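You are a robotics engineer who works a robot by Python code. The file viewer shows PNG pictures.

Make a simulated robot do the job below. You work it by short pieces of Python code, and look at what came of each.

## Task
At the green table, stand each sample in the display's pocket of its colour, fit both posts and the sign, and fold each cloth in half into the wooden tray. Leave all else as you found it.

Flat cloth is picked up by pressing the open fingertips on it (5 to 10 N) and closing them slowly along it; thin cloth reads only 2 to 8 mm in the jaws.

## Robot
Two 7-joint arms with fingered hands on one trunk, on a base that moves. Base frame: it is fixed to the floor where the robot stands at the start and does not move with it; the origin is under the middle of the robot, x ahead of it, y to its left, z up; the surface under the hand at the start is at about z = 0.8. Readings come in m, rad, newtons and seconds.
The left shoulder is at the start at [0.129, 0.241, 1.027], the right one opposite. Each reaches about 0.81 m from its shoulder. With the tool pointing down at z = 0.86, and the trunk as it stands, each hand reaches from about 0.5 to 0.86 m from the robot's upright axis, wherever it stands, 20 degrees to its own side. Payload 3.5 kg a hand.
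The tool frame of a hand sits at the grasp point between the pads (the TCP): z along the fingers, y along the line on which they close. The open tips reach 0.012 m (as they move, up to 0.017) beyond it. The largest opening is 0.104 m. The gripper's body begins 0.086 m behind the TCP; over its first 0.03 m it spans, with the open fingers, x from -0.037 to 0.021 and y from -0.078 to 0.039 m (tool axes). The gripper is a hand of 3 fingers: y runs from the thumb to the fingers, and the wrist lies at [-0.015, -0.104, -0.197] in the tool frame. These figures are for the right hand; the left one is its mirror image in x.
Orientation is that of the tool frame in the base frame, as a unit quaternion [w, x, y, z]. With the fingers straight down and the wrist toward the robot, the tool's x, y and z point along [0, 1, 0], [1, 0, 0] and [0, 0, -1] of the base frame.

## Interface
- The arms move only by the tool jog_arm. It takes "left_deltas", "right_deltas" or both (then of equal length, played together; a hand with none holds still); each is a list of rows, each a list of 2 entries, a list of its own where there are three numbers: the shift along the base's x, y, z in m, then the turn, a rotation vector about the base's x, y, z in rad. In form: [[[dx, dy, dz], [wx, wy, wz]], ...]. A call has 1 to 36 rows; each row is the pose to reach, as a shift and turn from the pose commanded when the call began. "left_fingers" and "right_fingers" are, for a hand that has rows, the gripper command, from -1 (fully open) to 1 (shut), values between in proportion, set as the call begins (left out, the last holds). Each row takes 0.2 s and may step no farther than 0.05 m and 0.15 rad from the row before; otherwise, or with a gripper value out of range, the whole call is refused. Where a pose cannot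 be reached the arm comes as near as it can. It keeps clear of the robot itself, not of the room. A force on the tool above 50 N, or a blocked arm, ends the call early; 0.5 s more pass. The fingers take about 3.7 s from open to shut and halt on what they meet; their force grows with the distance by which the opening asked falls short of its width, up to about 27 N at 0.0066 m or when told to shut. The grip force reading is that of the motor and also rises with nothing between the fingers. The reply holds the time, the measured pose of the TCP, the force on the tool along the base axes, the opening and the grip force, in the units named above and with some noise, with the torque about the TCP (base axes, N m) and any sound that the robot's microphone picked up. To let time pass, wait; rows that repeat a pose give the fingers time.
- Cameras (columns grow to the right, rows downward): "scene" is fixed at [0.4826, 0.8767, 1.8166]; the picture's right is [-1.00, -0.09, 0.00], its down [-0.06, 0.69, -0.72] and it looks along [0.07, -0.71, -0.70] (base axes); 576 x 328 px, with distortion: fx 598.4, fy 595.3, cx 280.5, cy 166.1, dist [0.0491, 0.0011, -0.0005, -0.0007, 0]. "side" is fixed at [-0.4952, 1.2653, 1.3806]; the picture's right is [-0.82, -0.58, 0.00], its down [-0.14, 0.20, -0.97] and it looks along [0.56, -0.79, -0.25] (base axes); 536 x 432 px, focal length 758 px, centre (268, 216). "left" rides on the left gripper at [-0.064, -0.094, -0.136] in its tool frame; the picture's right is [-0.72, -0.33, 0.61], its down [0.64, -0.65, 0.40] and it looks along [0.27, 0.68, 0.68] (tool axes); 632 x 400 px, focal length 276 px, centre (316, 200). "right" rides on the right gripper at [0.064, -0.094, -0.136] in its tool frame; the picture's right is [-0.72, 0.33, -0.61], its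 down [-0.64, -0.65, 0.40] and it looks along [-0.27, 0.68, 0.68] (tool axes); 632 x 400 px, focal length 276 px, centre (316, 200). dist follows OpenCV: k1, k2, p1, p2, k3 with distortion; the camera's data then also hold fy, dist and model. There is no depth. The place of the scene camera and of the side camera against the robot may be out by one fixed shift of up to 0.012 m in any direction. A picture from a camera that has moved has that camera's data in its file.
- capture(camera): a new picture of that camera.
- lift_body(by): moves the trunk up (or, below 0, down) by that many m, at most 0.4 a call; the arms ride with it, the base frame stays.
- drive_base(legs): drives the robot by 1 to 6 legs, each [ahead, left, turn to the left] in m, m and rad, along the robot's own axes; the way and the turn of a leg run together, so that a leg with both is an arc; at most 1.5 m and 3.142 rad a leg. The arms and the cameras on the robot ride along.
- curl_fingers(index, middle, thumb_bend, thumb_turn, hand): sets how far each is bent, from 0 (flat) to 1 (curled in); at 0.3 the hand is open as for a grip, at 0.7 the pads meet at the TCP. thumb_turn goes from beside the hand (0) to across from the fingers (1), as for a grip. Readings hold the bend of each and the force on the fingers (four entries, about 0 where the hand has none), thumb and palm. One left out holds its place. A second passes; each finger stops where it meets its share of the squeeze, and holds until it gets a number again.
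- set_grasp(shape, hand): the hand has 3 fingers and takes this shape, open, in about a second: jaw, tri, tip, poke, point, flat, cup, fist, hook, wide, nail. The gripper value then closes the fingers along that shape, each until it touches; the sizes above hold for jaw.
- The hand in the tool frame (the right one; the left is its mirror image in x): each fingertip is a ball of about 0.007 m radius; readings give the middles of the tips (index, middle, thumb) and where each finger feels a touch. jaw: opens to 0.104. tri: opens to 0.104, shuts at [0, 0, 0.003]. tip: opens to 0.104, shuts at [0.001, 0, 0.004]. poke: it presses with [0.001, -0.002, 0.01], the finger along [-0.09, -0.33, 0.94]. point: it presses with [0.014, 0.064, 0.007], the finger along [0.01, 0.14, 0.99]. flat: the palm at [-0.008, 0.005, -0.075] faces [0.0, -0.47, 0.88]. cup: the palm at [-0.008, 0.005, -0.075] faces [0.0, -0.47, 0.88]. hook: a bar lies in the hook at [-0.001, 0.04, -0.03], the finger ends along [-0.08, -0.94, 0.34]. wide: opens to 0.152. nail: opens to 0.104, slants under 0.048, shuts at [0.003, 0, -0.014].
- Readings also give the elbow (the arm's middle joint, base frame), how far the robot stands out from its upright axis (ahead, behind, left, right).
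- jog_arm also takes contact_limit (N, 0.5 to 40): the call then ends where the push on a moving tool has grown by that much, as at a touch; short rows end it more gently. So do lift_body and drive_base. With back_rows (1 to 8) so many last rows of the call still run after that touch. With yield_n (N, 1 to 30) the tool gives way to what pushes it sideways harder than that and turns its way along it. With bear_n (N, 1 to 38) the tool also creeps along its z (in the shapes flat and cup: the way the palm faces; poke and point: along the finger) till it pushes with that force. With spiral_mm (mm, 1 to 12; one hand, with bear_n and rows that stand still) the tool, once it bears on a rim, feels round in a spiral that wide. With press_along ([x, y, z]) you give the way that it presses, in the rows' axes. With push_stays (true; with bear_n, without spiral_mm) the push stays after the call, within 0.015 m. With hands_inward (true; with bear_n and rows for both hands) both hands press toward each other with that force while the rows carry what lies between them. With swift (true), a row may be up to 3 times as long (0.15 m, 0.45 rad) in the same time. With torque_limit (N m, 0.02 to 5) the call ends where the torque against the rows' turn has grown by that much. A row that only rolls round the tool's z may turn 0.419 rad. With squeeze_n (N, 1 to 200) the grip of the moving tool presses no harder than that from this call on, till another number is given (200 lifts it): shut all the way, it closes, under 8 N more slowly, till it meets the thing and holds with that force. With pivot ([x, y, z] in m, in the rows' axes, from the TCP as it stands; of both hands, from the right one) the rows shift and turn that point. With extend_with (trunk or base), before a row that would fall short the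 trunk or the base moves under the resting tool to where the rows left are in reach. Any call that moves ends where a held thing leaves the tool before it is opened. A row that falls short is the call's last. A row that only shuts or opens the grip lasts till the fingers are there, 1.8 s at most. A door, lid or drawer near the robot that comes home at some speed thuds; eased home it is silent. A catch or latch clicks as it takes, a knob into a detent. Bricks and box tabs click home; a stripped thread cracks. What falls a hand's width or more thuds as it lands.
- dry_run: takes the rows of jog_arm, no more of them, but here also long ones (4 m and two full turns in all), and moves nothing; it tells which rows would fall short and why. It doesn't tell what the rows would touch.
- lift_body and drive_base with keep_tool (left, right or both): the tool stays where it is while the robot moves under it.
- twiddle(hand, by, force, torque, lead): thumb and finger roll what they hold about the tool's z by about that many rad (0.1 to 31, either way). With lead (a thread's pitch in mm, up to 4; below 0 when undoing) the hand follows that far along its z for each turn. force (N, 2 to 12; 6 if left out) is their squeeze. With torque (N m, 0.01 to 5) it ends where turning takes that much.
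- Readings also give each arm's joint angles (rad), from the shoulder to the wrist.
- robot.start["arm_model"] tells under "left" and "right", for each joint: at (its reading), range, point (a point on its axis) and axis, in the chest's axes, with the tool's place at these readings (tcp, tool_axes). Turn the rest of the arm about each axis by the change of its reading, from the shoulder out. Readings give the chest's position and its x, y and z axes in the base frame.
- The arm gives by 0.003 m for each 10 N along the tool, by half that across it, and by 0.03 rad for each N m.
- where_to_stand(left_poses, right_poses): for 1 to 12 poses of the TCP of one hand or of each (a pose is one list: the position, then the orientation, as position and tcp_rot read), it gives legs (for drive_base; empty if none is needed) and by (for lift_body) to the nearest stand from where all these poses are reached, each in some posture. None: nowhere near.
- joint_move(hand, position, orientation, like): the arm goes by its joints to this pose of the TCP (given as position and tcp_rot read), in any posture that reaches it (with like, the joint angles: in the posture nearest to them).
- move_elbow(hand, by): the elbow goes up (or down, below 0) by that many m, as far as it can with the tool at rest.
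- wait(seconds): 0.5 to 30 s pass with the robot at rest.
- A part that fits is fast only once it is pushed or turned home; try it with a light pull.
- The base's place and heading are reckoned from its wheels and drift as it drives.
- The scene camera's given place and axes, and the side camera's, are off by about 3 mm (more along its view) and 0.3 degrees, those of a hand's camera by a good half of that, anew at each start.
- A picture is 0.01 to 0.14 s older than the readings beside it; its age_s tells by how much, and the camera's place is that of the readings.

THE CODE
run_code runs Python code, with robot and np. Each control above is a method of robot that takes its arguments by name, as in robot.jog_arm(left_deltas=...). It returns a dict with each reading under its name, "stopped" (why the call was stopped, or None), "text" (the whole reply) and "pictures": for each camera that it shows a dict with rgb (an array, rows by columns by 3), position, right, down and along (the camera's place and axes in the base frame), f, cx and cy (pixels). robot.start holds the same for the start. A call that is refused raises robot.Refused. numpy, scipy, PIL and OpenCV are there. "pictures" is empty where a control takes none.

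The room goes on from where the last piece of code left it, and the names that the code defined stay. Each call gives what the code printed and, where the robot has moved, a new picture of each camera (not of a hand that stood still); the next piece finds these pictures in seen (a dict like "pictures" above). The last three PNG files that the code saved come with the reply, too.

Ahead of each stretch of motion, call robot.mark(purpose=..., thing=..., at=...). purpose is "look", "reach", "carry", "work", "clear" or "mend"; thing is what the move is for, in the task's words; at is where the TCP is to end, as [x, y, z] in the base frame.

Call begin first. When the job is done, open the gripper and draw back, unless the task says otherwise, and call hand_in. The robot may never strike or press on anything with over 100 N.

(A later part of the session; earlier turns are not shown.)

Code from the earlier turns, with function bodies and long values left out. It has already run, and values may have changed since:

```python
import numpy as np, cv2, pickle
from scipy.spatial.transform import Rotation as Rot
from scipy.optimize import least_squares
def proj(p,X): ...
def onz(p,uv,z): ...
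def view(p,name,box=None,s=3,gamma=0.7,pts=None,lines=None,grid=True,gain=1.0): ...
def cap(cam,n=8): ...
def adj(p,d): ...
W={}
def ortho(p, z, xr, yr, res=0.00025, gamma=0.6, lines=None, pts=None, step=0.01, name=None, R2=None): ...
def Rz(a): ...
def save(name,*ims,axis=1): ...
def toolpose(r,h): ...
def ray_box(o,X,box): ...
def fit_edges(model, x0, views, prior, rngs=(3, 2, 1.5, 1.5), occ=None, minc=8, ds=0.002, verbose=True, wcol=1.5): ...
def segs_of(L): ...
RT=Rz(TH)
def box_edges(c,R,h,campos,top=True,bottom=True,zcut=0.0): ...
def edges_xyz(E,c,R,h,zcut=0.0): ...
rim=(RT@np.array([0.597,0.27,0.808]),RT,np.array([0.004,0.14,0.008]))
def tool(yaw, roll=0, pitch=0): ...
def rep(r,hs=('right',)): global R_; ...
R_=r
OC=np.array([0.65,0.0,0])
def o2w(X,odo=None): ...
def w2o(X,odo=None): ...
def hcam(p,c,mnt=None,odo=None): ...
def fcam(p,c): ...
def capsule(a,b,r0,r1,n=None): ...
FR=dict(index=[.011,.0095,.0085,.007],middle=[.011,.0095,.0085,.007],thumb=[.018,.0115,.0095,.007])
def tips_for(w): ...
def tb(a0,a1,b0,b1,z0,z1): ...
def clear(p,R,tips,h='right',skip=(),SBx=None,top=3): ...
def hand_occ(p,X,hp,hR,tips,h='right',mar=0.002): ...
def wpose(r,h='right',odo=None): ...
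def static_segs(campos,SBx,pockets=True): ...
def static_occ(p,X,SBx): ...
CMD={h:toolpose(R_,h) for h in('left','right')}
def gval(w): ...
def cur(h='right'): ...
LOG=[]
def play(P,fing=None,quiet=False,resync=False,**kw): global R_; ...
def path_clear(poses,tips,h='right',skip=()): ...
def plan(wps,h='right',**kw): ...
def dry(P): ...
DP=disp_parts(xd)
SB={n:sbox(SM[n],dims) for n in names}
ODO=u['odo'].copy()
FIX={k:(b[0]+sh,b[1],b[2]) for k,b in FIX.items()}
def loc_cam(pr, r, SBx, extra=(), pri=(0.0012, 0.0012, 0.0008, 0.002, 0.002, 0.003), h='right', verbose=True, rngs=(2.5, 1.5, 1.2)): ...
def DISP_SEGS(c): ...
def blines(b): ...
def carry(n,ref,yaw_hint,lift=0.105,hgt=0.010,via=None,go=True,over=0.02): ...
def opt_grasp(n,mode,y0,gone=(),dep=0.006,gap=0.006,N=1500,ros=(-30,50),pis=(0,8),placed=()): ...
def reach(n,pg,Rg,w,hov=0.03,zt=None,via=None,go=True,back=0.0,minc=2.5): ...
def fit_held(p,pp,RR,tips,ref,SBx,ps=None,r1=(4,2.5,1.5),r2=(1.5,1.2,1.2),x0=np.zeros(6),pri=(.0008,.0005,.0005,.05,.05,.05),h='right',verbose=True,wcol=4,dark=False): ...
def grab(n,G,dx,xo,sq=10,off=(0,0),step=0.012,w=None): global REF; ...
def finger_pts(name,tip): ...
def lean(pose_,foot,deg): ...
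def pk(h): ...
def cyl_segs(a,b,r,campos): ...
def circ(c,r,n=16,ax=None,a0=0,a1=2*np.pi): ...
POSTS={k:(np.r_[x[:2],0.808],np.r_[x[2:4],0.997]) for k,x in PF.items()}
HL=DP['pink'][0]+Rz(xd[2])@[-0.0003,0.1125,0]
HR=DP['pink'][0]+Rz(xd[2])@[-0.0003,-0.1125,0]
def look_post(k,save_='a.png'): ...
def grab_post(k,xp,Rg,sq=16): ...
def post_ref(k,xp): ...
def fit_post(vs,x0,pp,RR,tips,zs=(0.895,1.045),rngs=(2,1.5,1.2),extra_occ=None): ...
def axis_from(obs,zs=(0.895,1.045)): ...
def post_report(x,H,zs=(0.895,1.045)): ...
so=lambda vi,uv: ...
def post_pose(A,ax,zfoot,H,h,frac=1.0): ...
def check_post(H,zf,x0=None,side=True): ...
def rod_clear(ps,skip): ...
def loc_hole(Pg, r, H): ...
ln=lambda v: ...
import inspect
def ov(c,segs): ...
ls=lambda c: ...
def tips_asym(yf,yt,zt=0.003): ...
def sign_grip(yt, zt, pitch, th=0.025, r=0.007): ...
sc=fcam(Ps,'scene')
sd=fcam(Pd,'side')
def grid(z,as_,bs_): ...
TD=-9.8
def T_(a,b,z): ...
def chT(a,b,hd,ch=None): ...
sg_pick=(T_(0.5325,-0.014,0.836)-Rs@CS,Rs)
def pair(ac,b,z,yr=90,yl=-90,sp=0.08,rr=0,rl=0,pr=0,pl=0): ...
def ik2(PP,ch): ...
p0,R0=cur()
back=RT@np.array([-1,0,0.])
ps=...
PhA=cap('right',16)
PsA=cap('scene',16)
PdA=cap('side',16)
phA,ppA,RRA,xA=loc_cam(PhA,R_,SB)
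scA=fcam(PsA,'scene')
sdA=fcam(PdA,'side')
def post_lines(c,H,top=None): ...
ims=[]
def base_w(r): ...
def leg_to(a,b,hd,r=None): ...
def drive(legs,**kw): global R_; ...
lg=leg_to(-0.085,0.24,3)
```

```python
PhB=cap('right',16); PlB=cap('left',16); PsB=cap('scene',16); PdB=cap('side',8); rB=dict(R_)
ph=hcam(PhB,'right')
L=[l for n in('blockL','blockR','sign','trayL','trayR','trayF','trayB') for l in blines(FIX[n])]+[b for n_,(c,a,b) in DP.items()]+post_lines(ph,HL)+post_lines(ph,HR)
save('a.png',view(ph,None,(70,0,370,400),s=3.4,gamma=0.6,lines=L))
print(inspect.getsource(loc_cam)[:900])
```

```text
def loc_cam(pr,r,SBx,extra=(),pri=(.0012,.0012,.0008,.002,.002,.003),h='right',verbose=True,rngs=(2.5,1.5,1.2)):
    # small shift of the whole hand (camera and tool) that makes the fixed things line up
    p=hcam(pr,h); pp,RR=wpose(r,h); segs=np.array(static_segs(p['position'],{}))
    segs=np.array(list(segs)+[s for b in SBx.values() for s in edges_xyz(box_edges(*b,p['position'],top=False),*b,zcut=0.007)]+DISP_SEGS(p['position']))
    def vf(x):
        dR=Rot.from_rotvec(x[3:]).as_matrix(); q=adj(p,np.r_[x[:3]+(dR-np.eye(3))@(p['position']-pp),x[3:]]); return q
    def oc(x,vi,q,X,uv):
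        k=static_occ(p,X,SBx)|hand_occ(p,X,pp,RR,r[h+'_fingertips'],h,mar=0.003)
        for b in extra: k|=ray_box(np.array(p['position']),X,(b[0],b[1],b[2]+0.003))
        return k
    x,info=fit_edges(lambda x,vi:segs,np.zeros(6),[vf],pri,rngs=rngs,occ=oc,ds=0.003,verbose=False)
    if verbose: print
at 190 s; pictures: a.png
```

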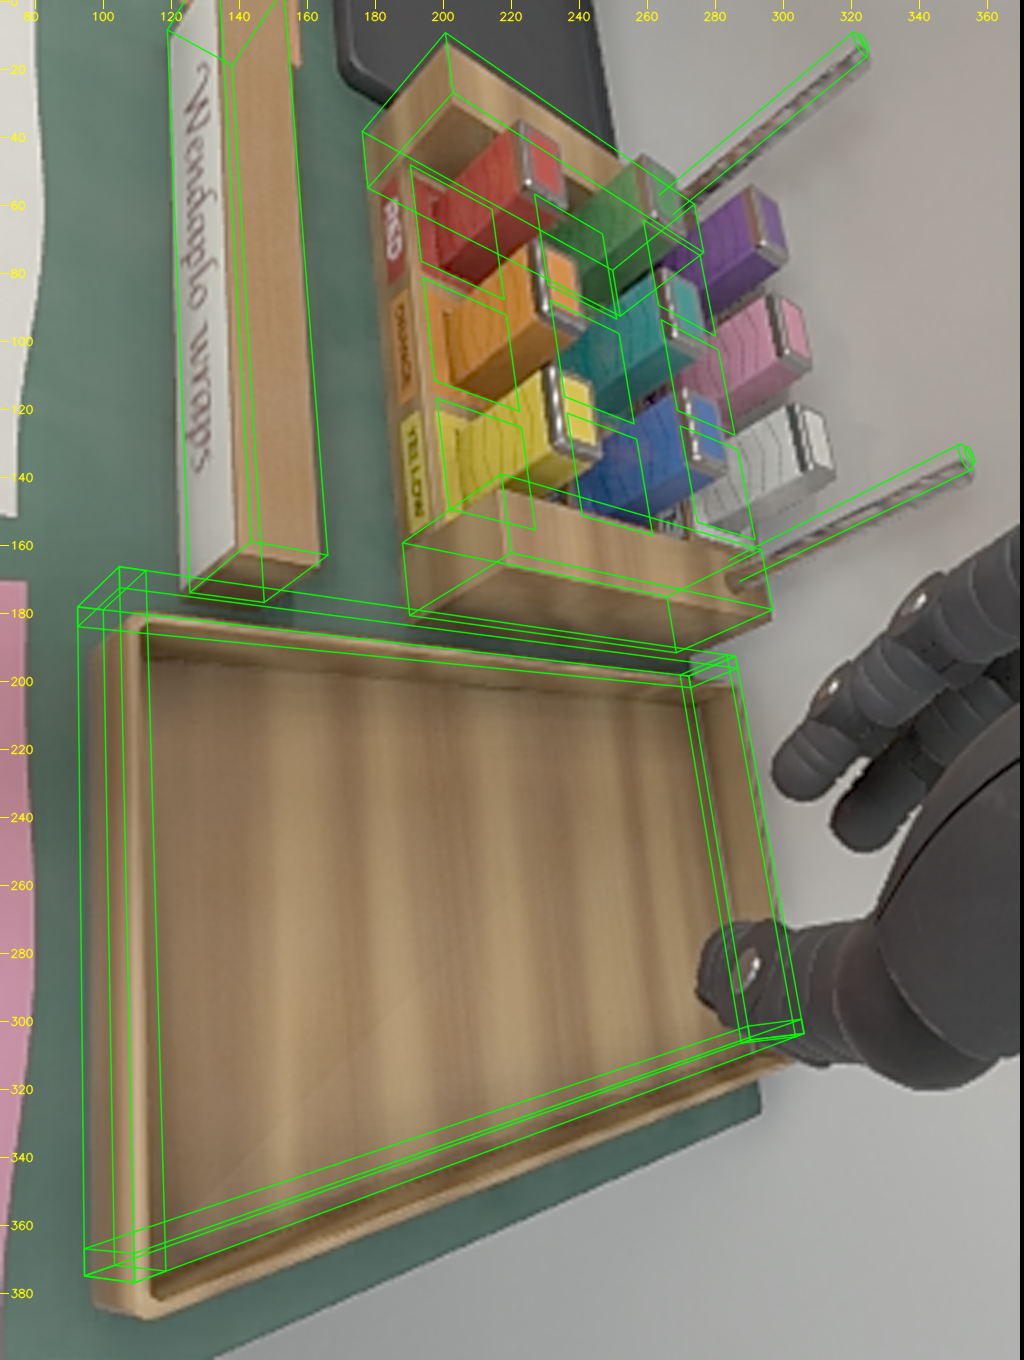

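```python
def reloc(obs,r,pts=(),pri=(0.01,0.01,0.02),rngs=(4,3,2,1.5,1.2),extra_segs=None,apply=True):
    # obs: list of (picture, hand); pts: (view index, world point, pixel) to start from
    global ODO
    o0=ODO.copy()
    if len(pts):
        f=lambda d:np.r_[np.concatenate([proj(hcam(obs[i][0],obs[i][1],odo=o0+d),np.array(X)[None])[0]-uv for i,X,uv in pts]),d/np.array(pri)*0.5]
        s=least_squares(f,np.zeros(3),x_scale=0.001); o0=o0+s.x; print('start',(s.x*1000).round(1),s.fun[:-3].round(1))
    S_=[];HP=[]
    for Pg,h in obs:
        p=hcam(Pg,h,odo=o0); cp=p['position']
        sg=list(static_segs(cp,{}))+[s for b in SB.values() for s in edges_xyz(box_edges(*b,cp,top=False),*b,zcut=0.007)]+DISP_SEGS(cp)
        if extra_segs is not None: sg+=extra_segs(cp)
        S_.append(np.array(sg)); HP.append(wpose(r,h,o0))
    vfs=[(lambda x,i=i:adj(hcam(obs[i][0],obs[i][1],odo=o0+x[:3]),x[3+6*i:9+6*i])) for i in range(len(obs))]
    def oc(x,vi,q,X,uv): h=obs[vi][1]; return static_occ(q,X,SB)|hand_occ(q,X,*HP[vi],r[h+'_fingertips'],h,mar=0.003)
    x,info=fit_edges(lambda x,vi:S_[vi],np.zeros(3+6*len(obs)),vfs,tuple(pri)+(.0005,.0005,.0008,.002,.002,.002)*len(obs),rngs=rngs,occ=oc,ds=0.003,verbose=False)
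    print('dODO mm/mrad',((o0+x[:3]-ODO)*1000).round(2),'cam',(x[3:]*1000).round(1),info['n'],round(info['med'],2),round(info['inl'],2))
    out=[v(x) for v in vfs]
    if apply: ODO=o0+x[:3]
    return out
ODO_old=ODO.copy()
out=reloc([(PhB,'right'),(PlB,'left')],rB,pts=[(0,HL+[0,0,0.14],(323.3,15.5)),(0,HR+[0,0,0.14],(353.8,137)),(0,T_(0.604,0.117,0.875),(199.5,13))],apply=False)
ph=out[0]
L=[l for n in('blockL','blockR','sign') for l in blines(FIX[n])]+[b for n_,(c,a,b) in DP.items()]+post_lines(ph,HL)+post_lines(ph,HR)+[l for b in SB.values() for l in blines(b)]
save('a.png',view(ph,None,(110,0,370,200),s=5.5,gamma=0.6,lines=L))
pl=out[1]; L=[l for n in('blockL','sign','holder') for l in blines(FIX[n])]+blines(rim)
save('b.png',view(pl,None,(330,0,632,280),s=4,gamma=0.6,lines=L,pts=np.array([W[k] for k in('oBR','oBL','oFL','oFR')])))
```

```text
start [ 2.9  7.7 10.6] [ 0.7 -0.   1.   1.2  0.  -1.9]
dODO mm/mrad [1.08 7.98 9.07] cam [-0.   0.   0.2 -3.2 -0.9  0.   0.   0.   0.   0.   0.   0. ] [714] 0.26 0.71
at 190 s; pictures: a.png, b.png
```

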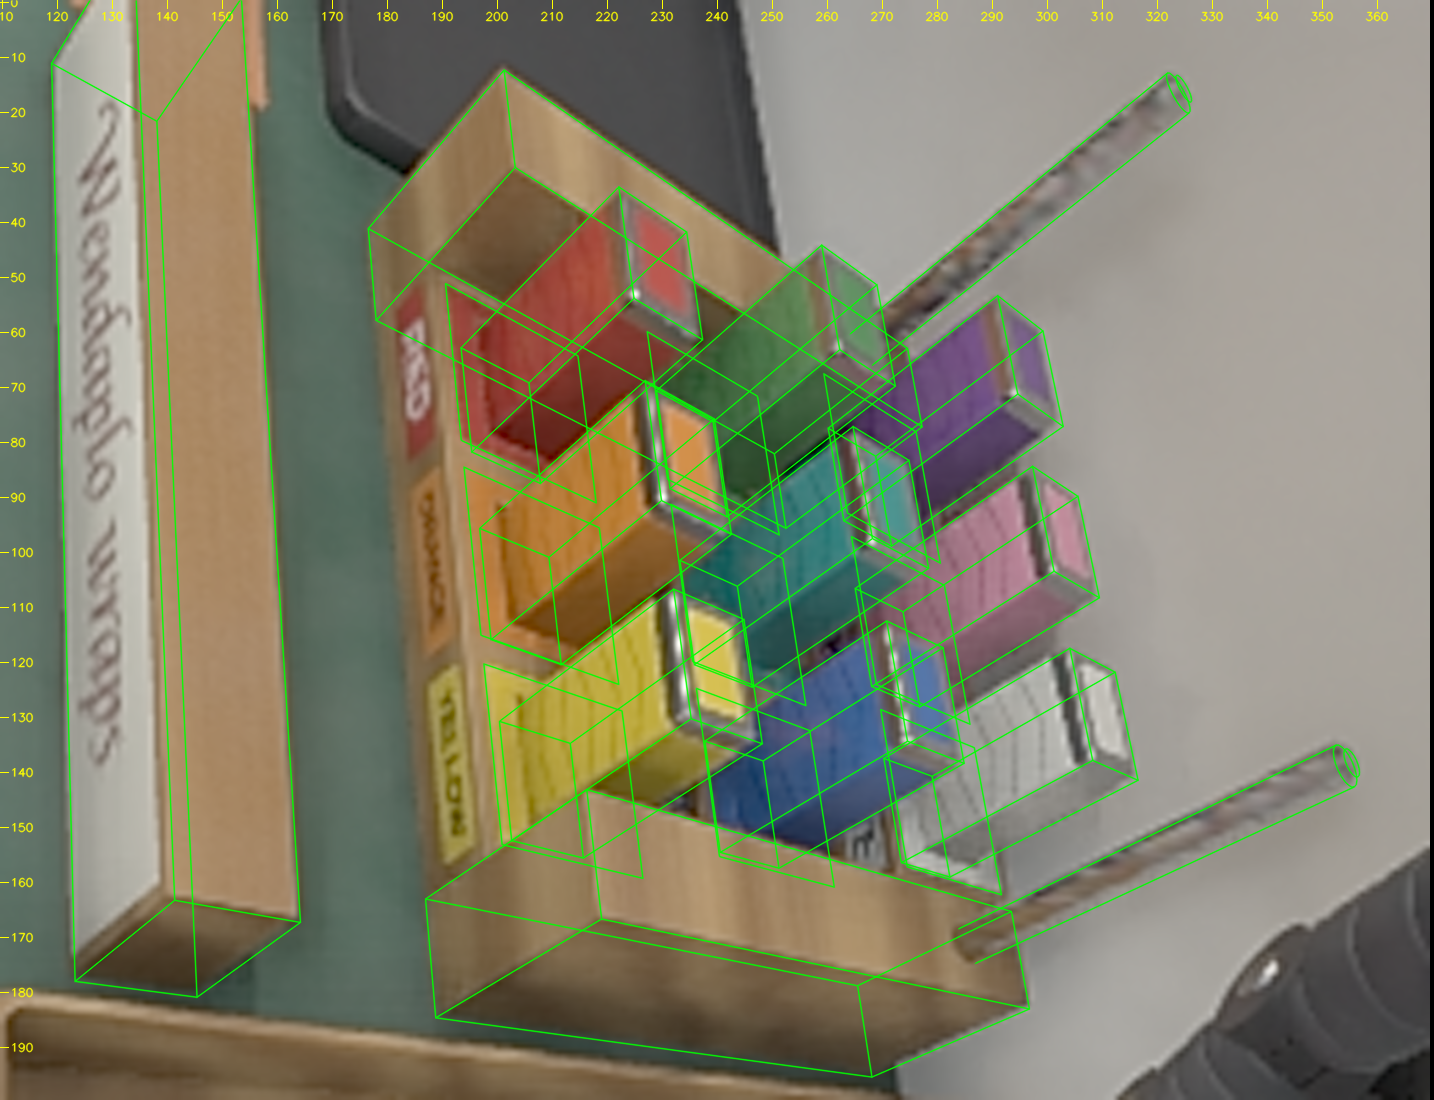

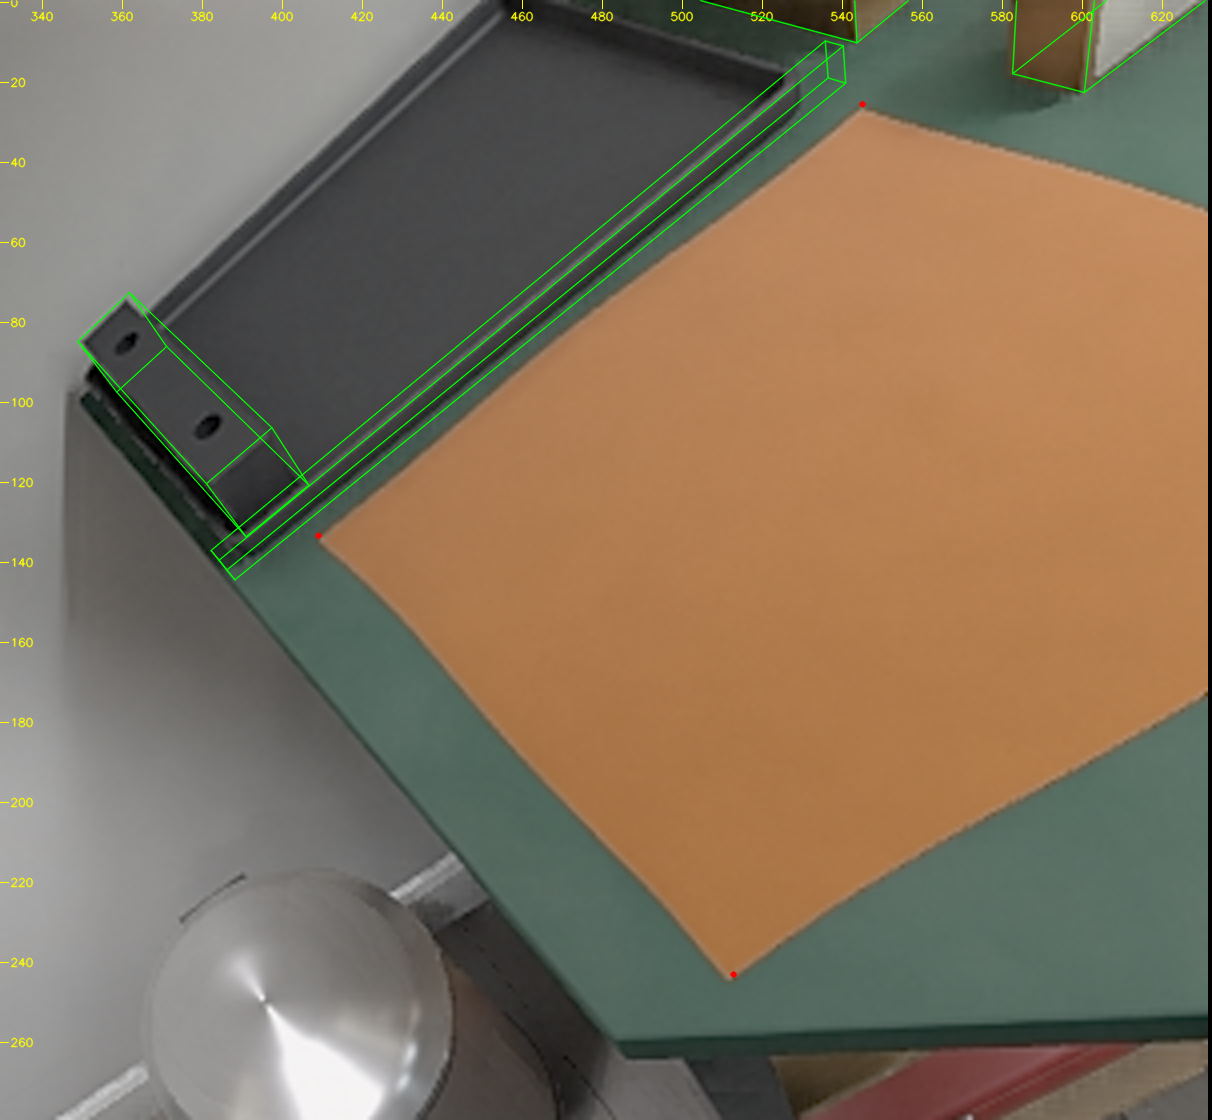

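```python
out=reloc([(PhB,'right')],rB,pts=[(0,HL+[0,0,0.14],(323.3,15.5)),(0,HR+[0,0,0.14],(353.8,137)),(0,T_(0.604,0.117,0.875),(199.5,13))])
phB=out[0]; scB=fcam(PsB,'scene'); print(ODO)
for nm,uv,z in(('botFL',(97,191),0.8015),('botFR',(97,381),0.8015),('tableBR',(293.5,327),0.8015)): print(nm,(onz(phB,uv,z)@RT).round(4))
for z in(0.826,0.83,0.834,0.838):
    print(z,[(onz(phB,uv,z)@RT).round(4)[:2] for uv in((109,180),(112,388),(288,200.5))])
save('a.png',ortho(phB,0.832,(0.46,0.80),(-0.40,-0.13),res=0.0004,R2=RT,step=0.02),ortho(phA,0.832,(0.46,0.80),(-0.40,-0.13),res=0.0004,R2=RT,step=0.02))
save('b.png',ortho(scB,0.832,(0.46,0.80),(-0.40,-0.13),res=0.0004,R2=RT,step=0.02))
```

```text
start [ 2.9  7.7 10.6] [ 0.7 -0.   1.   1.2  0.  -1.9]
dODO mm/mrad [1.08 7.98 9.07] cam [-0.   0.   0.2 -3.2 -0.9  0. ] [714] 0.26 0.71
[0.0005 0.0069 0.0021]
botFL [ 0.4947 -0.1663  0.8015]
botFR [ 0.4944 -0.3591  0.8015]
tableBR [ 0.7773 -0.3869  0.8015]
0.826 [array([ 0.4982, -0.1612]), array([ 0.4985, -0.3652]), array([ 0.7924, -0.159 ])]
0.83 [array([ 0.4969, -0.1628]), array([ 0.4972, -0.3643]), array([ 0.7875, -0.1606])]
0.834 [array([ 0.4955, -0.1644]), array([ 0.4958, -0.3635]), array([ 0.7827, -0.1622])]
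0.838 [array([ 0.4942, -0.166 ]), array([ 0.4945, -0.3627]), array([ 0.7779, -0.1639])]
at 190 s; pictures: a.png, b.png
```

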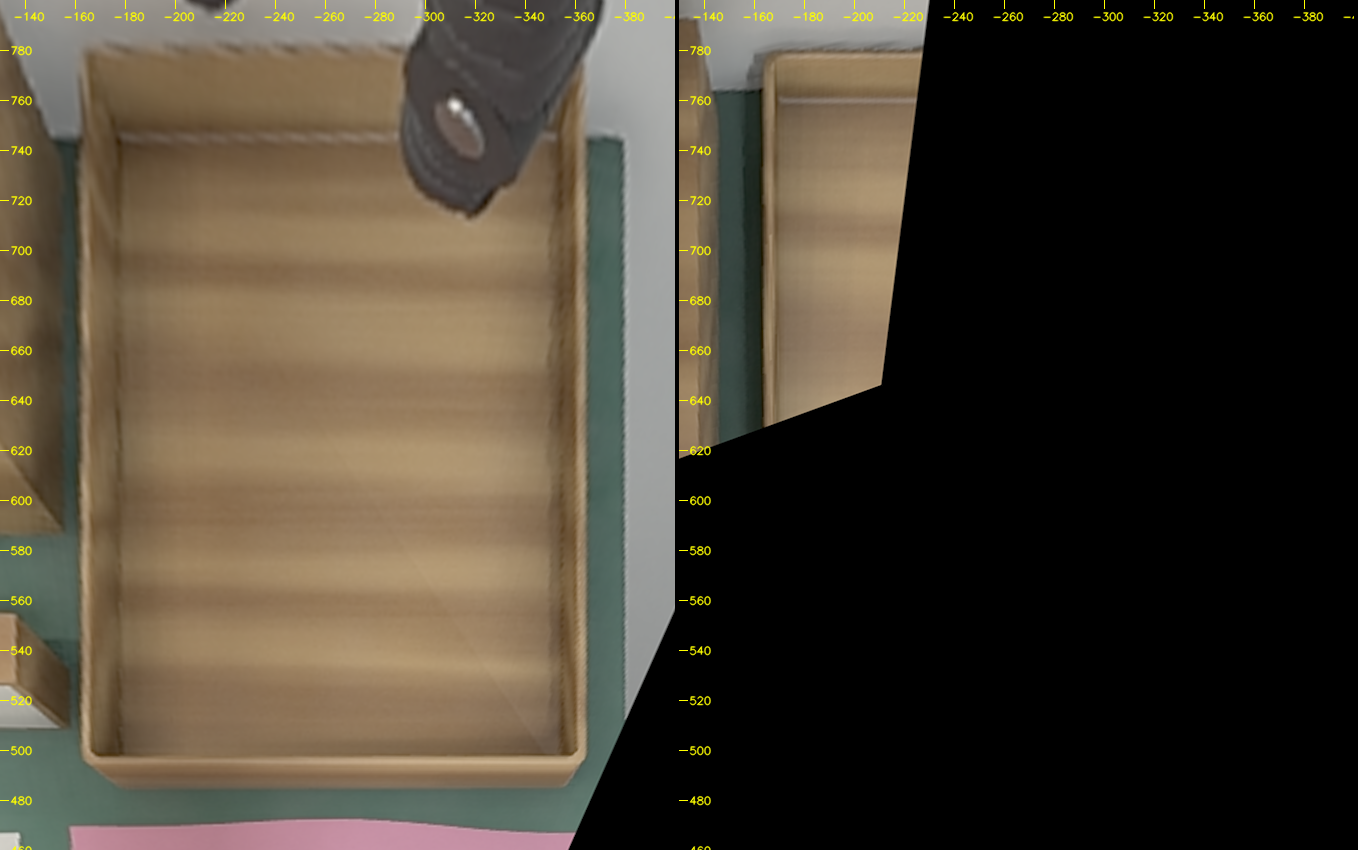

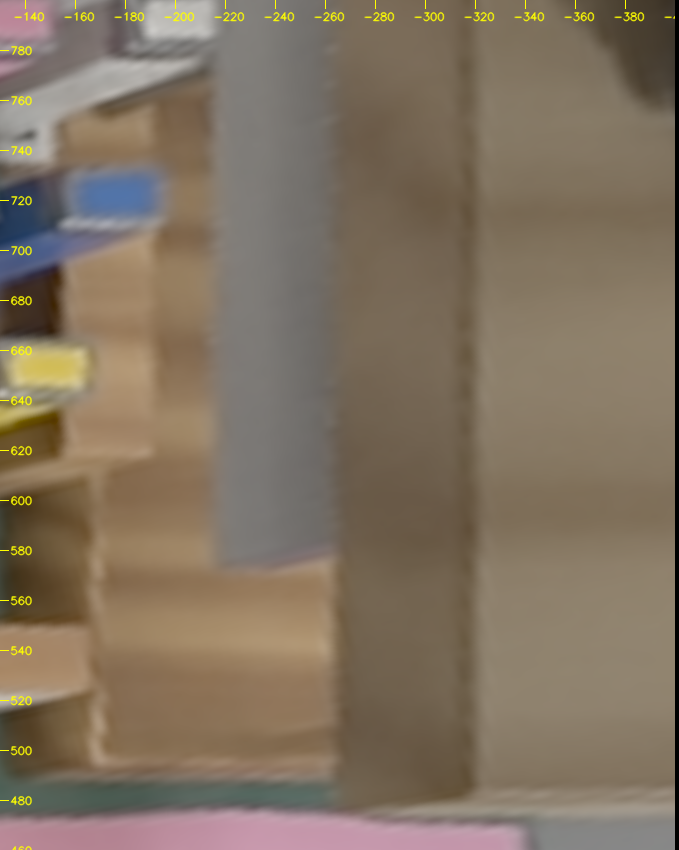

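```python
FIX['trayL']=tb(0.4935,0.777,-0.168,-0.164,0.80,0.835); FIX['trayR']=tb(0.4935,0.777,-0.363,-0.359,0.80,0.835)
FIX['trayF']=tb(0.4935,0.498,-0.363,-0.164,0.80,0.835); FIX['trayB']=tb(0.773,0.777,-0.363,-0.164,0.80,0.835)
def curl(h,**kw):
    global R_
    r=robot.curl_fingers(hand=h,**kw); R_=r; LOG.append({k:v for k,v in r.items() if k!='pictures'}); rep(r,(h,)); print(r[h+'_fingertips'],r.get(h+'_touch'),r[h+'_shape']); return r
robot.mark(purpose='reach',thing='sign',at=w2o(sg_pick[0]).tolist())
r=curl('right',index=0.3,middle=0.3,thumb_bend=0.76)
```

```text
t 191.5 stopped None
right p [0.4704, -0.3784, 1.0506] F [0.4, -0.4, 0.1] M [0.04, 0.02, 0.05] w 0.0252 gf 0.0 bend [0.42, 0.41, 0.76, 1.0] ff [0.0, 0.0, 0.0, 0.0, 0.0, 0.1]
[[0.0045, 0.0412, 0.005], [-0.0111, 0.0446, 0.0069], [0.0032, 0.0024, -0.0013]] None fingers
at 191 s; pictures: scene, right, side
```

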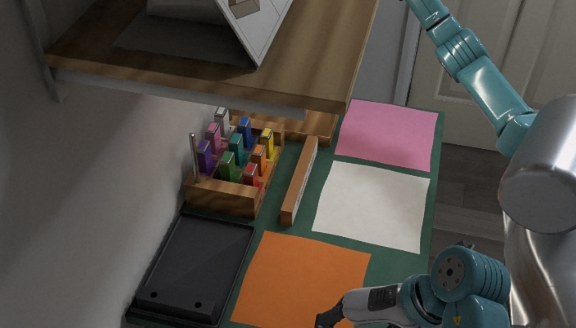

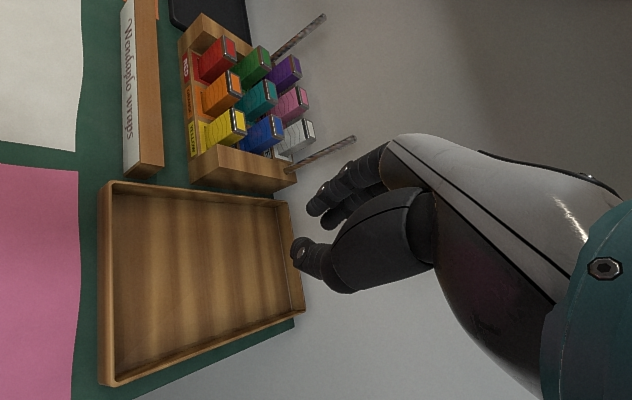

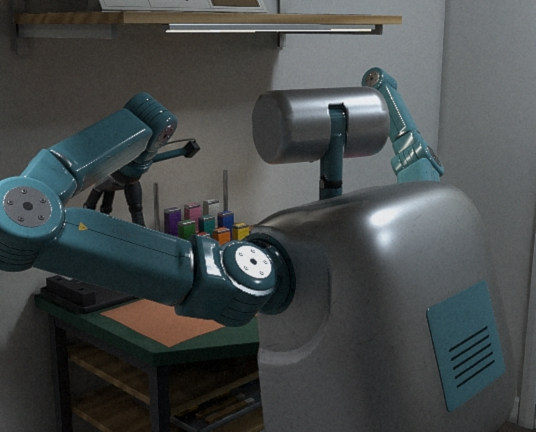

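```python
TT=np.array([0.003,0.0024,-0.0013]); tipsO=np.array([[0.006,0.059,0.003],[-0.011,0.059,0.004],TT])
def hand_spheres2(tips,h='right',fingers_only=False):
    tips=np.array(tips,float)*([1,1,1] if h=='right' else [-1,1,1]); out=[]; lab=[]
    for n,t in zip(('index','middle','thumb'),tips):
        K=finger_pts(n,t)
        for i in range(3): c=capsule(K[i],K[i+1],FR[n][i],FR[n][i+1]); out.append(c); lab+=[n+str(i)]*len(c)
    return out
Rs=tool(TD,0,13)
def sign_grasp(box,gap,zc):
    c,Rb,hh=box; n=Rb[:,0]; R=Rz(np.arctan2(n[1],n[0])-np.radians(TD))@Rs
    X=c-n*(hh[0]+0.007+gap); X=np.array([X[0],X[1],zc]); return X-R@TT,R
pg,Rg=sign_grasp(FIX['sign'],0.005,0.834)
ph_=pg+[0,0,0.055]
ps=plan([(pg+RT@[0,-0.03,0.12],Rg,0.08),(ph_,Rg)],step=0.035,astep=0.11)
print(len(ps),path_clear(ps,tipsO),clear(pg,Rg,tipsO),dry({'right':ps+[(pg+[0,0,0.025],Rg),(pg,Rg)]}))
```

```text
12 ((33.6, 'sign', 'thumb2'), 11) [(5.0, 'sign', 'thumb2'), (25.3, 'table', 'thumb2'), (34.1, 'tier0', 'middle2')] every row is in reach
at 191 s; pictures: scene, side
```

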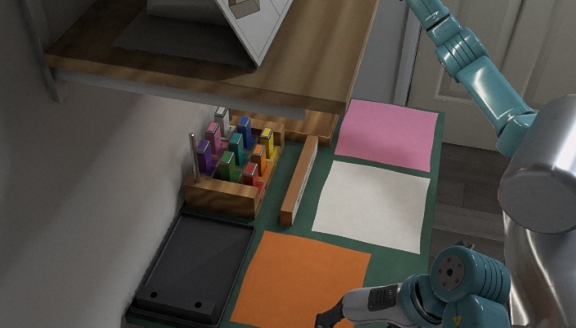

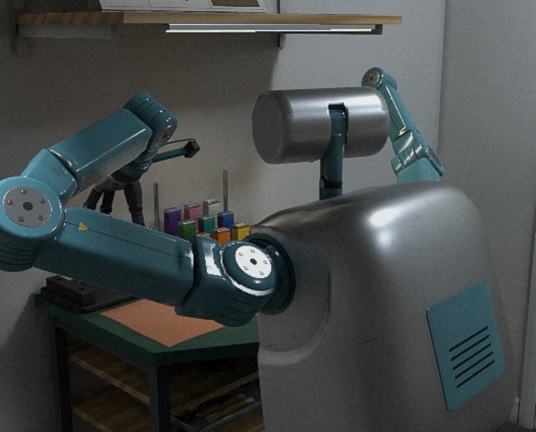

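```python
robot.mark(purpose='reach',thing='sign',at=w2o(pg).tolist())
r=play({'right':ps},squeeze_n=20)
print(r['right_fingertips'],r['right_joint angles'],r['right_elbow'])
PhC=cap('right',16); PsC=cap('scene',16); rC=dict(R_)
phC,ppC,RRC,xC=loc_cam(PhC,R_,SB); scC=fcam(PsC,'scene')
save('a.png',view(phC,None,(60,0,420,400),s=3,gamma=0.6,lines=blines(FIX['sign'])+post_lines(phC,HL)+post_lines(phC,HR)))
```

```text
right err mm [-0.2 -0.1 -0.2] deg [-0.07  0.05 -0.21]
t 194.3 stopped None
right p [0.4952, -0.1127, 0.887] F [0.9, -0.1, 0.3] M [-0.01, 0.1, 0.05] w 0.0366 gf 0.0 bend [0.32, 0.3, 0.78, 1.0] ff [0.0, 0.0, 0.0, 0.0, 0.0, 0.0]
right joints allow a turn about the tool's z of: [1.92, -3.84]
[[0.0059, 0.0539, 0.0042], [-0.011, 0.0587, 0.0039], [0.0036, 0.0033, -0.0013]] [1.407, 1.164, -0.92, 2.224, 0.806, -1.381, 1.016] [0.155, -0.289, 0.98]
hand offset mm [ 1.1  -0.75  0.5 ] deg [ 0.05 -0.03  0.06] [550] 0.22 0.77
at 194 s; pictures: scene, right, side, a.png
```

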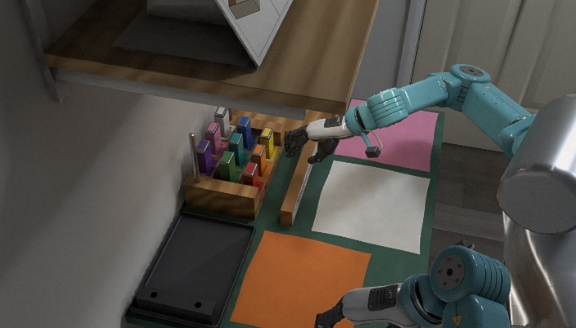

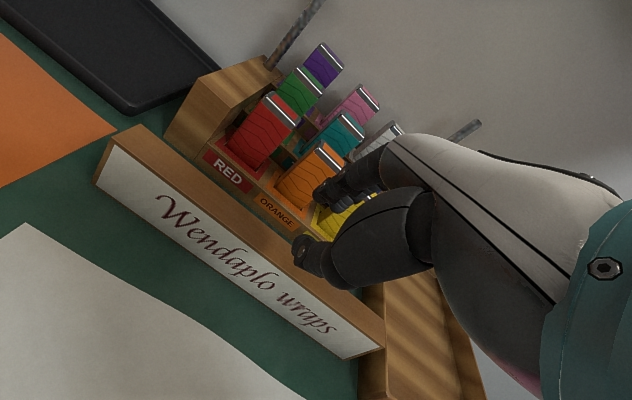

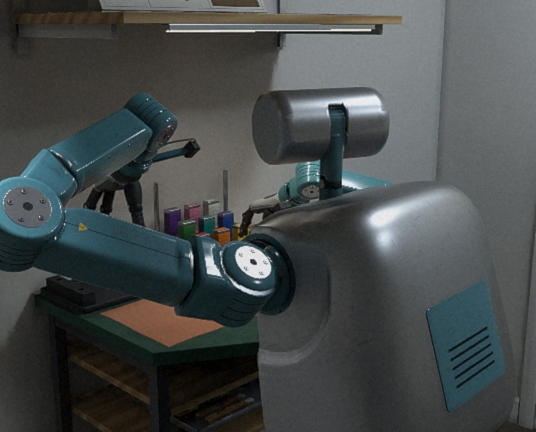

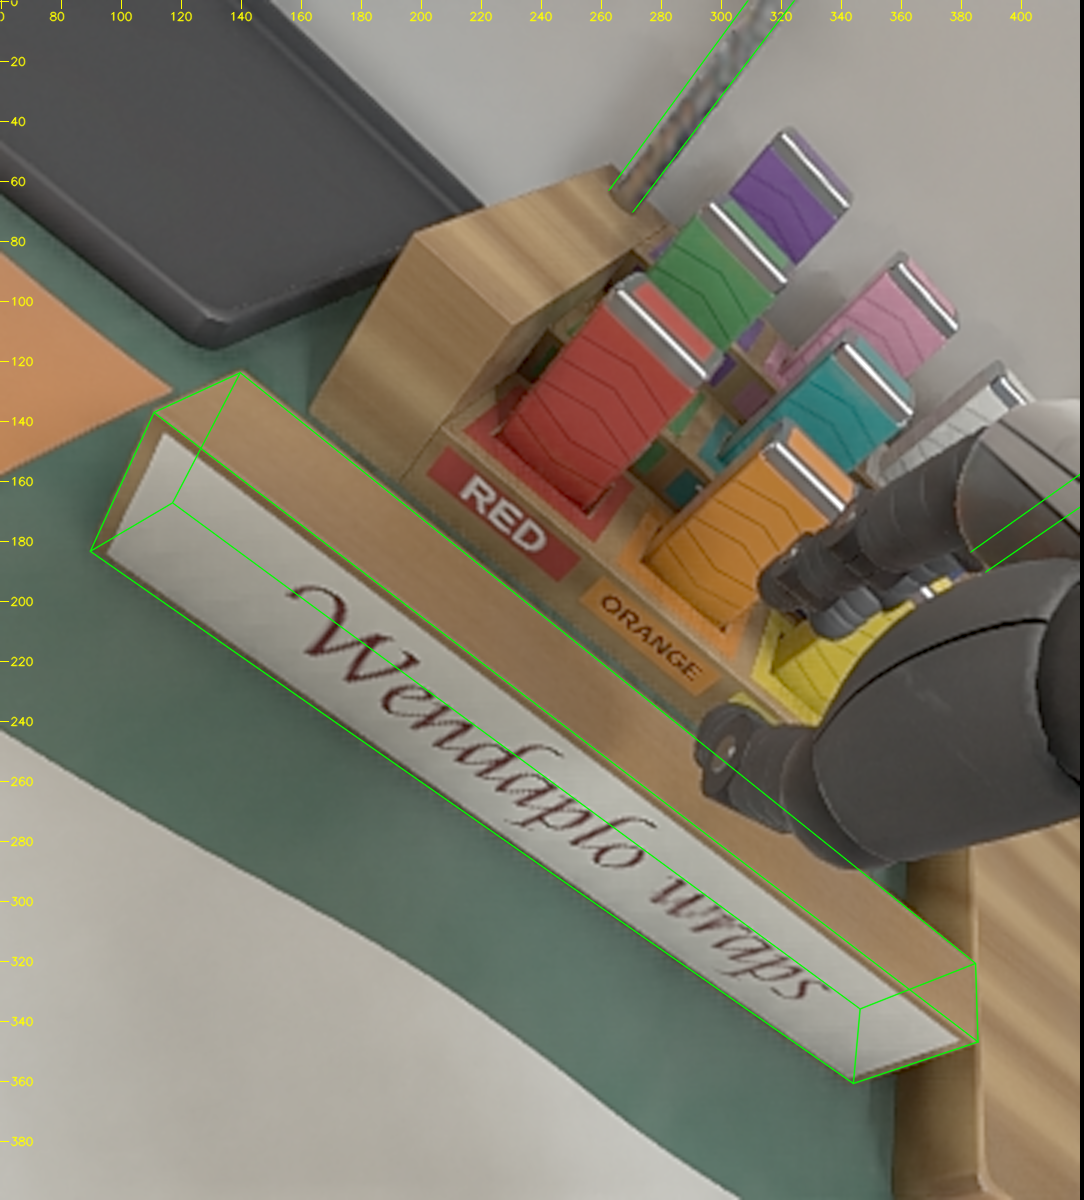

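```python
def sign_segs(c,Rb,hh,lab,campos,label=True):
    sg=list(edges_xyz(box_edges(c,Rb,hh,campos),c,Rb,hh))
    if label and (np.array(campos)-c)@Rb[:,0]<-hh[0]:
        l,t,b=lab; Q=np.array([[-hh[0]-0.0003,s*(hh[1]-l),z] for s,z in((1,hh[2]-t),(-1,hh[2]-t),(-1,-hh[2]+b),(1,-hh[2]+b),(1,hh[2]-t))])
        sg+=segs_of(c+Q@Rb.T)
    return np.array(sg)
c0,Rb0,h0_=FIX['sign']; V=[phC,phB,scC]
def smod(x):
    hh=h0_+x[3:6]; c=c0+RT@[x[0],x[1],0]; c[2]=0.8012+hh[2]; return c,Rz(x[2])@Rb0,hh,np.array([0.003,0.003,0.003])+x[6:9]
def oc(x,vi,q,X,uv):
    if vi==1: return hand_occ(q,X,*wpose(rB),rB['right_fingertips'],mar=0.003)
    return hand_occ(q,X,ppC,RRC,rC['right_fingertips'],mar=0.004)
x,info=fit_edges(lambda x,vi:sign_segs(*smod(x),V[vi]['position']),np.zeros(9),[lambda x,v=v:v for v in V],(.002,.002,.01,.001,.001,.001,.001,.001,.001),rngs=(2,1.5,1.2,1),occ=oc)
SGc,SGR,SGh,SGl=smod(x); print((x*1000).round(2),SGc@RT,SGh*2,SGl,info)
sg=sign_segs(SGc,SGR,SGh,SGl,phC['position'])
save('a.png',view(phC,None,(80,115,160,200),s=8,gamma=0.6,lines=list(sg)),view(phC,None,(320,285,400,370),s=8,gamma=0.6,lines=list(sg)))
print('post spacing',np.linalg.norm(HL-HR),'mid',((HL+HR)/2)@RT,(HL-HR)@RT)
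```

```text
fit [-0.0003  0.0007 -0.0048  0.0004 -0.0005 -0.0002  0.0008 -0.0006 -0.0004] {'n': [495, 654, 625], 'med': 0.1472068605804498, 'inl': 0.9058624577226606, 'sd': array([0.    , 0.    , 0.0002, 0.    , 0.    , 0.    , 0.0001, 0.0001, 0.0001])}
[-0.28  0.71 -4.84  0.44 -0.46 -0.22  0.76 -0.62 -0.43] [ 0.5332 -0.0163  0.8257] [0.0259 0.2571 0.0491] [0.0038 0.0024 0.0026] {'n': [495, 654, 625], 'med': 0.1472068605804498, 'inl': 0.9058624577226606, 'sd': array([0.    , 0.    , 0.0002, 0.    , 0.    , 0.    , 0.0001, 0.0001, 0.0001])}
post spacing 0.225 mid [ 0.7394 -0.0133  0.8749] [-0.0004  0.225   0.    ]
at 194 s; pictures: a.png
```

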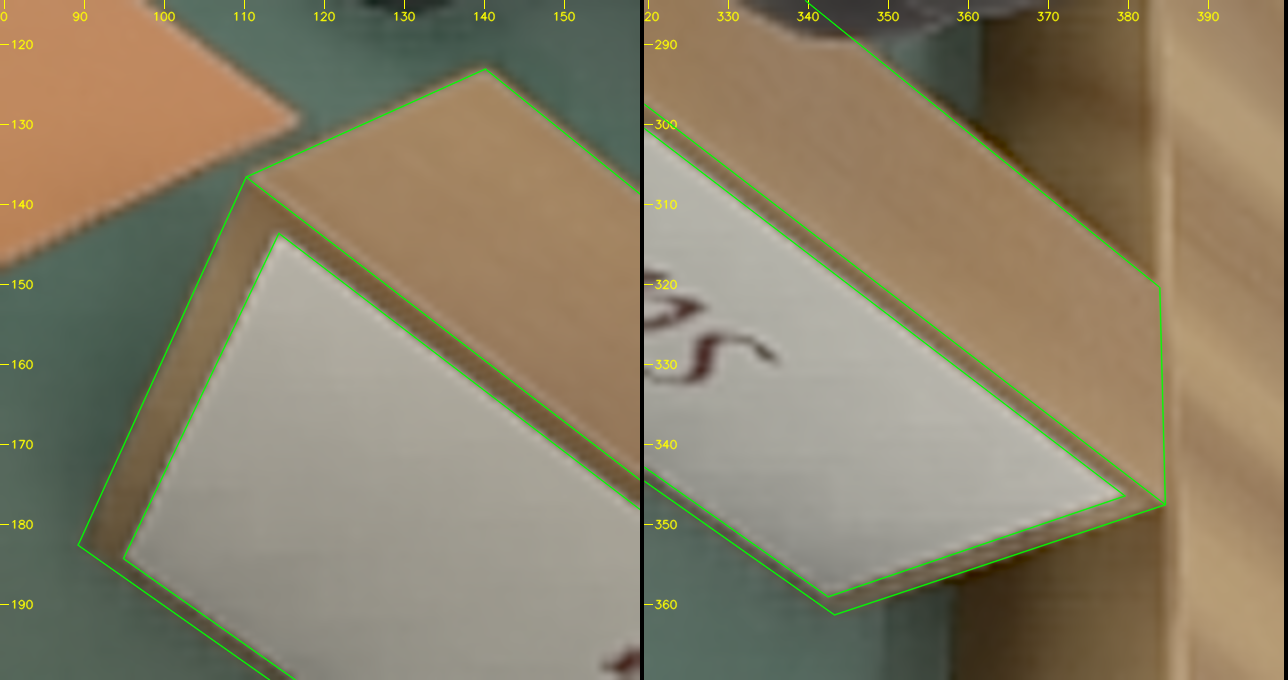

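```python
FIX['sign']=(SGc,SGR,SGh); TT=np.array([0.0033,0.0033,-0.0013])
off=xC[:3]
pg4,Rg=sign_grasp(FIX['sign'],0.0045,0.834); pg1,_=sign_grasp(FIX['sign'],0.0012,0.834)
pg4=pg4-off; pg1=pg1-off
ps=[(pg4+[0,0,0.045],Rg),(pg4+[0,0,0.03],Rg),(pg4+[0,0,0.015],Rg),((pg4+pg1)/2+[0,0,0.005],Rg),(pg1,Rg)]
robot.mark(purpose='reach',thing='sign',at=w2o(pg1).tolist())
r=play({'right':ps},squeeze_n=20)
print(r['right_fingertips'])
r=curl('right',index=0.50,middle=0.46,thumb_bend=0.79)
```

```text
right err mm [-0.3 -0.3  0.2] deg [-0.08  0.05  0.23]
t 195.7 stopped None
right p [0.4963, -0.112, 0.8317] F [1.3, -0.3, 1.0] M [0.01, 0.18, 0.04] w 0.0372 gf 0.2 bend [0.32, 0.3, 0.78, 1.0] ff [0.1, 0.1, 0.0, 0.1, 0.1, 0.0]
right joints allow a turn about the tool's z of: [1.92, -3.84]
[[0.0061, 0.0551, 0.0041], [-0.011, 0.0587, 0.0039], [0.0036, 0.0033, -0.0013]]
t 197.0 stopped None
right p [0.4962, -0.1118, 0.8317] F [0.7, -0.4, 0.7] M [0.06, 0.14, 0.23] w 0.024 gf 13.1 bend [0.41, 0.45, 0.77, 1.0] ff [2.1, 10.9, 0.1, 0.0, 13.3, 0.0]
[[0.0069, 0.0432, 0.0045], [-0.0119, 0.0402, 0.0042], [0.0027, 0.0059, -0.0031]] [[0.008, 0.039, -0.0096], [-0.0114, 0.0354, 0.0035], [0.003, 0.0113, -0.0015]] fingers
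at 197 s; pictures: scene, right, side
```

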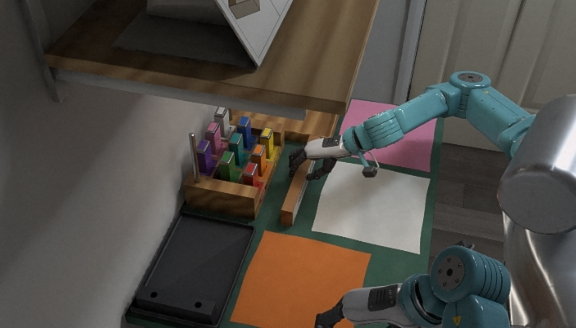

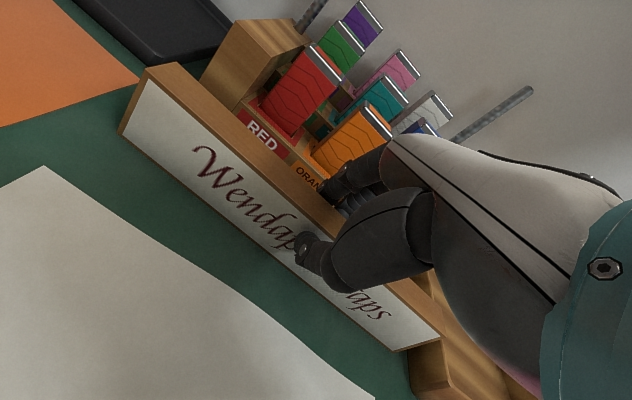

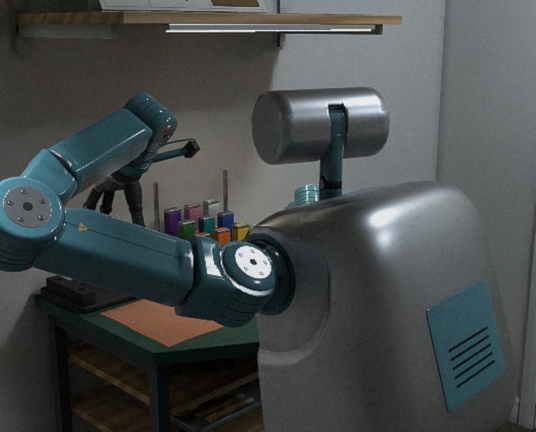

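```python
def readnow():
    global R_
    r=robot.capture(camera='right'); 
    if 'right_position' in r: R_=r
    return r
def fit_sign(views,ref,occf=None,pri=(.003,.003,.003,.04,.04,.04),rngs=(5,3,2,1.2,1),label=True):
    c0,Rb0=ref
    def sm(x): return c0+x[:3],Rot.from_rotvec(x[3:]).as_matrix()@Rb0,SGh,SGl
    x,info=fit_edges(lambda x,vi:sign_segs(*sm(x),views[vi]['position']),np.zeros(6),[lambda x,v=v:v for v in views],pri,rngs=rngs,occ=occf,verbose=False)
    c,Rb,_,_=sm(x); rv=np.degrees(Rot.from_matrix(RT.T@Rb).as_rotvec())
    print('sign centre (a,b,z)',(c@RT).round(4),'rot about a,b,z deg',rv.round(2),info['n'],round(info['med'],2),round(info['inl'],2)); return c,Rb
def look_sign(ref,use_scene=True,use_side=False,loc=True,n=12,**kw):
    global ph,sc,sd,ppS,RRS
    Ph=cap('right',n); r=readnow()
    ex=[(ref[0],ref[1],SGh)]
    old=FIX['sign']; FIX['sign']=(ref[0],ref[1],SGh)
    if loc: ph,ppS,RRS,xx=loc_cam(Ph,R_,SB,extra=ex)
    else: ph=hcam(Ph,'right'); ppS,RRS=wpose(R_)
    FIX['sign']=old
    V=[ph]; sc=fcam(cap('scene',n),'scene'); sd=fcam(cap('side',n),'side')
    if use_scene: V.append(sc)
    if use_side: V.append(sd)
    tp=R_['right_fingertips']
    oc=lambda x,vi,q,X,uv:hand_occ(q,X,ppS,RRS,tp,mar=0.005)|(ray_box(np.array(q['position']),X,FIX['shelf']) if vi else False)
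    return fit_sign(V,ref,oc,**kw)
r=readnow(); print([k for k in r if k.startswith('right')][:5]); rep(R_); print(R_['right_fingertips'],R_['right_touch'])
cS,RS=look_sign((SGc,SGR))
save('a.png',view(ph,None,(100,40,460,370),s=3,gamma=0.6,lines=list(sign_segs(cS,RS,SGh,SGl,ph['position']))),view(sc,None,(260,100,380,240),s=990/140,gamma=0.6,lines=list(sign_segs(cS,RS,SGh,SGl,sc['position']))))
```

```text
[]
t 197.0 stopped None
right p [0.4962, -0.1118, 0.8317] F [0.7, -0.4, 0.7] M [0.06, 0.14, 0.23] w 0.024 gf 13.1 bend [0.41, 0.45, 0.77, 1.0] ff [2.1, 10.9, 0.1, 0.0, 13.3, 0.0]
[[0.0069, 0.0432, 0.0045], [-0.0119, 0.0402, 0.0042], [0.0027, 0.0059, -0.0031]] [[0.008, 0.039, -0.0096], [-0.0114, 0.0354, 0.0035], [0.003, 0.0113, -0.0015]]
hand offset mm [ 0.9  -0.32  0.67] deg [0.23 0.01 0.02] [447] 0.25 0.67
sign centre (a,b,z) [ 0.5299 -0.0166  0.8261] rot about a,b,z deg [ 0.01 -0.72 -1.24] [471, 505] 0.11 0.92
at 197 s; pictures: a.png
```

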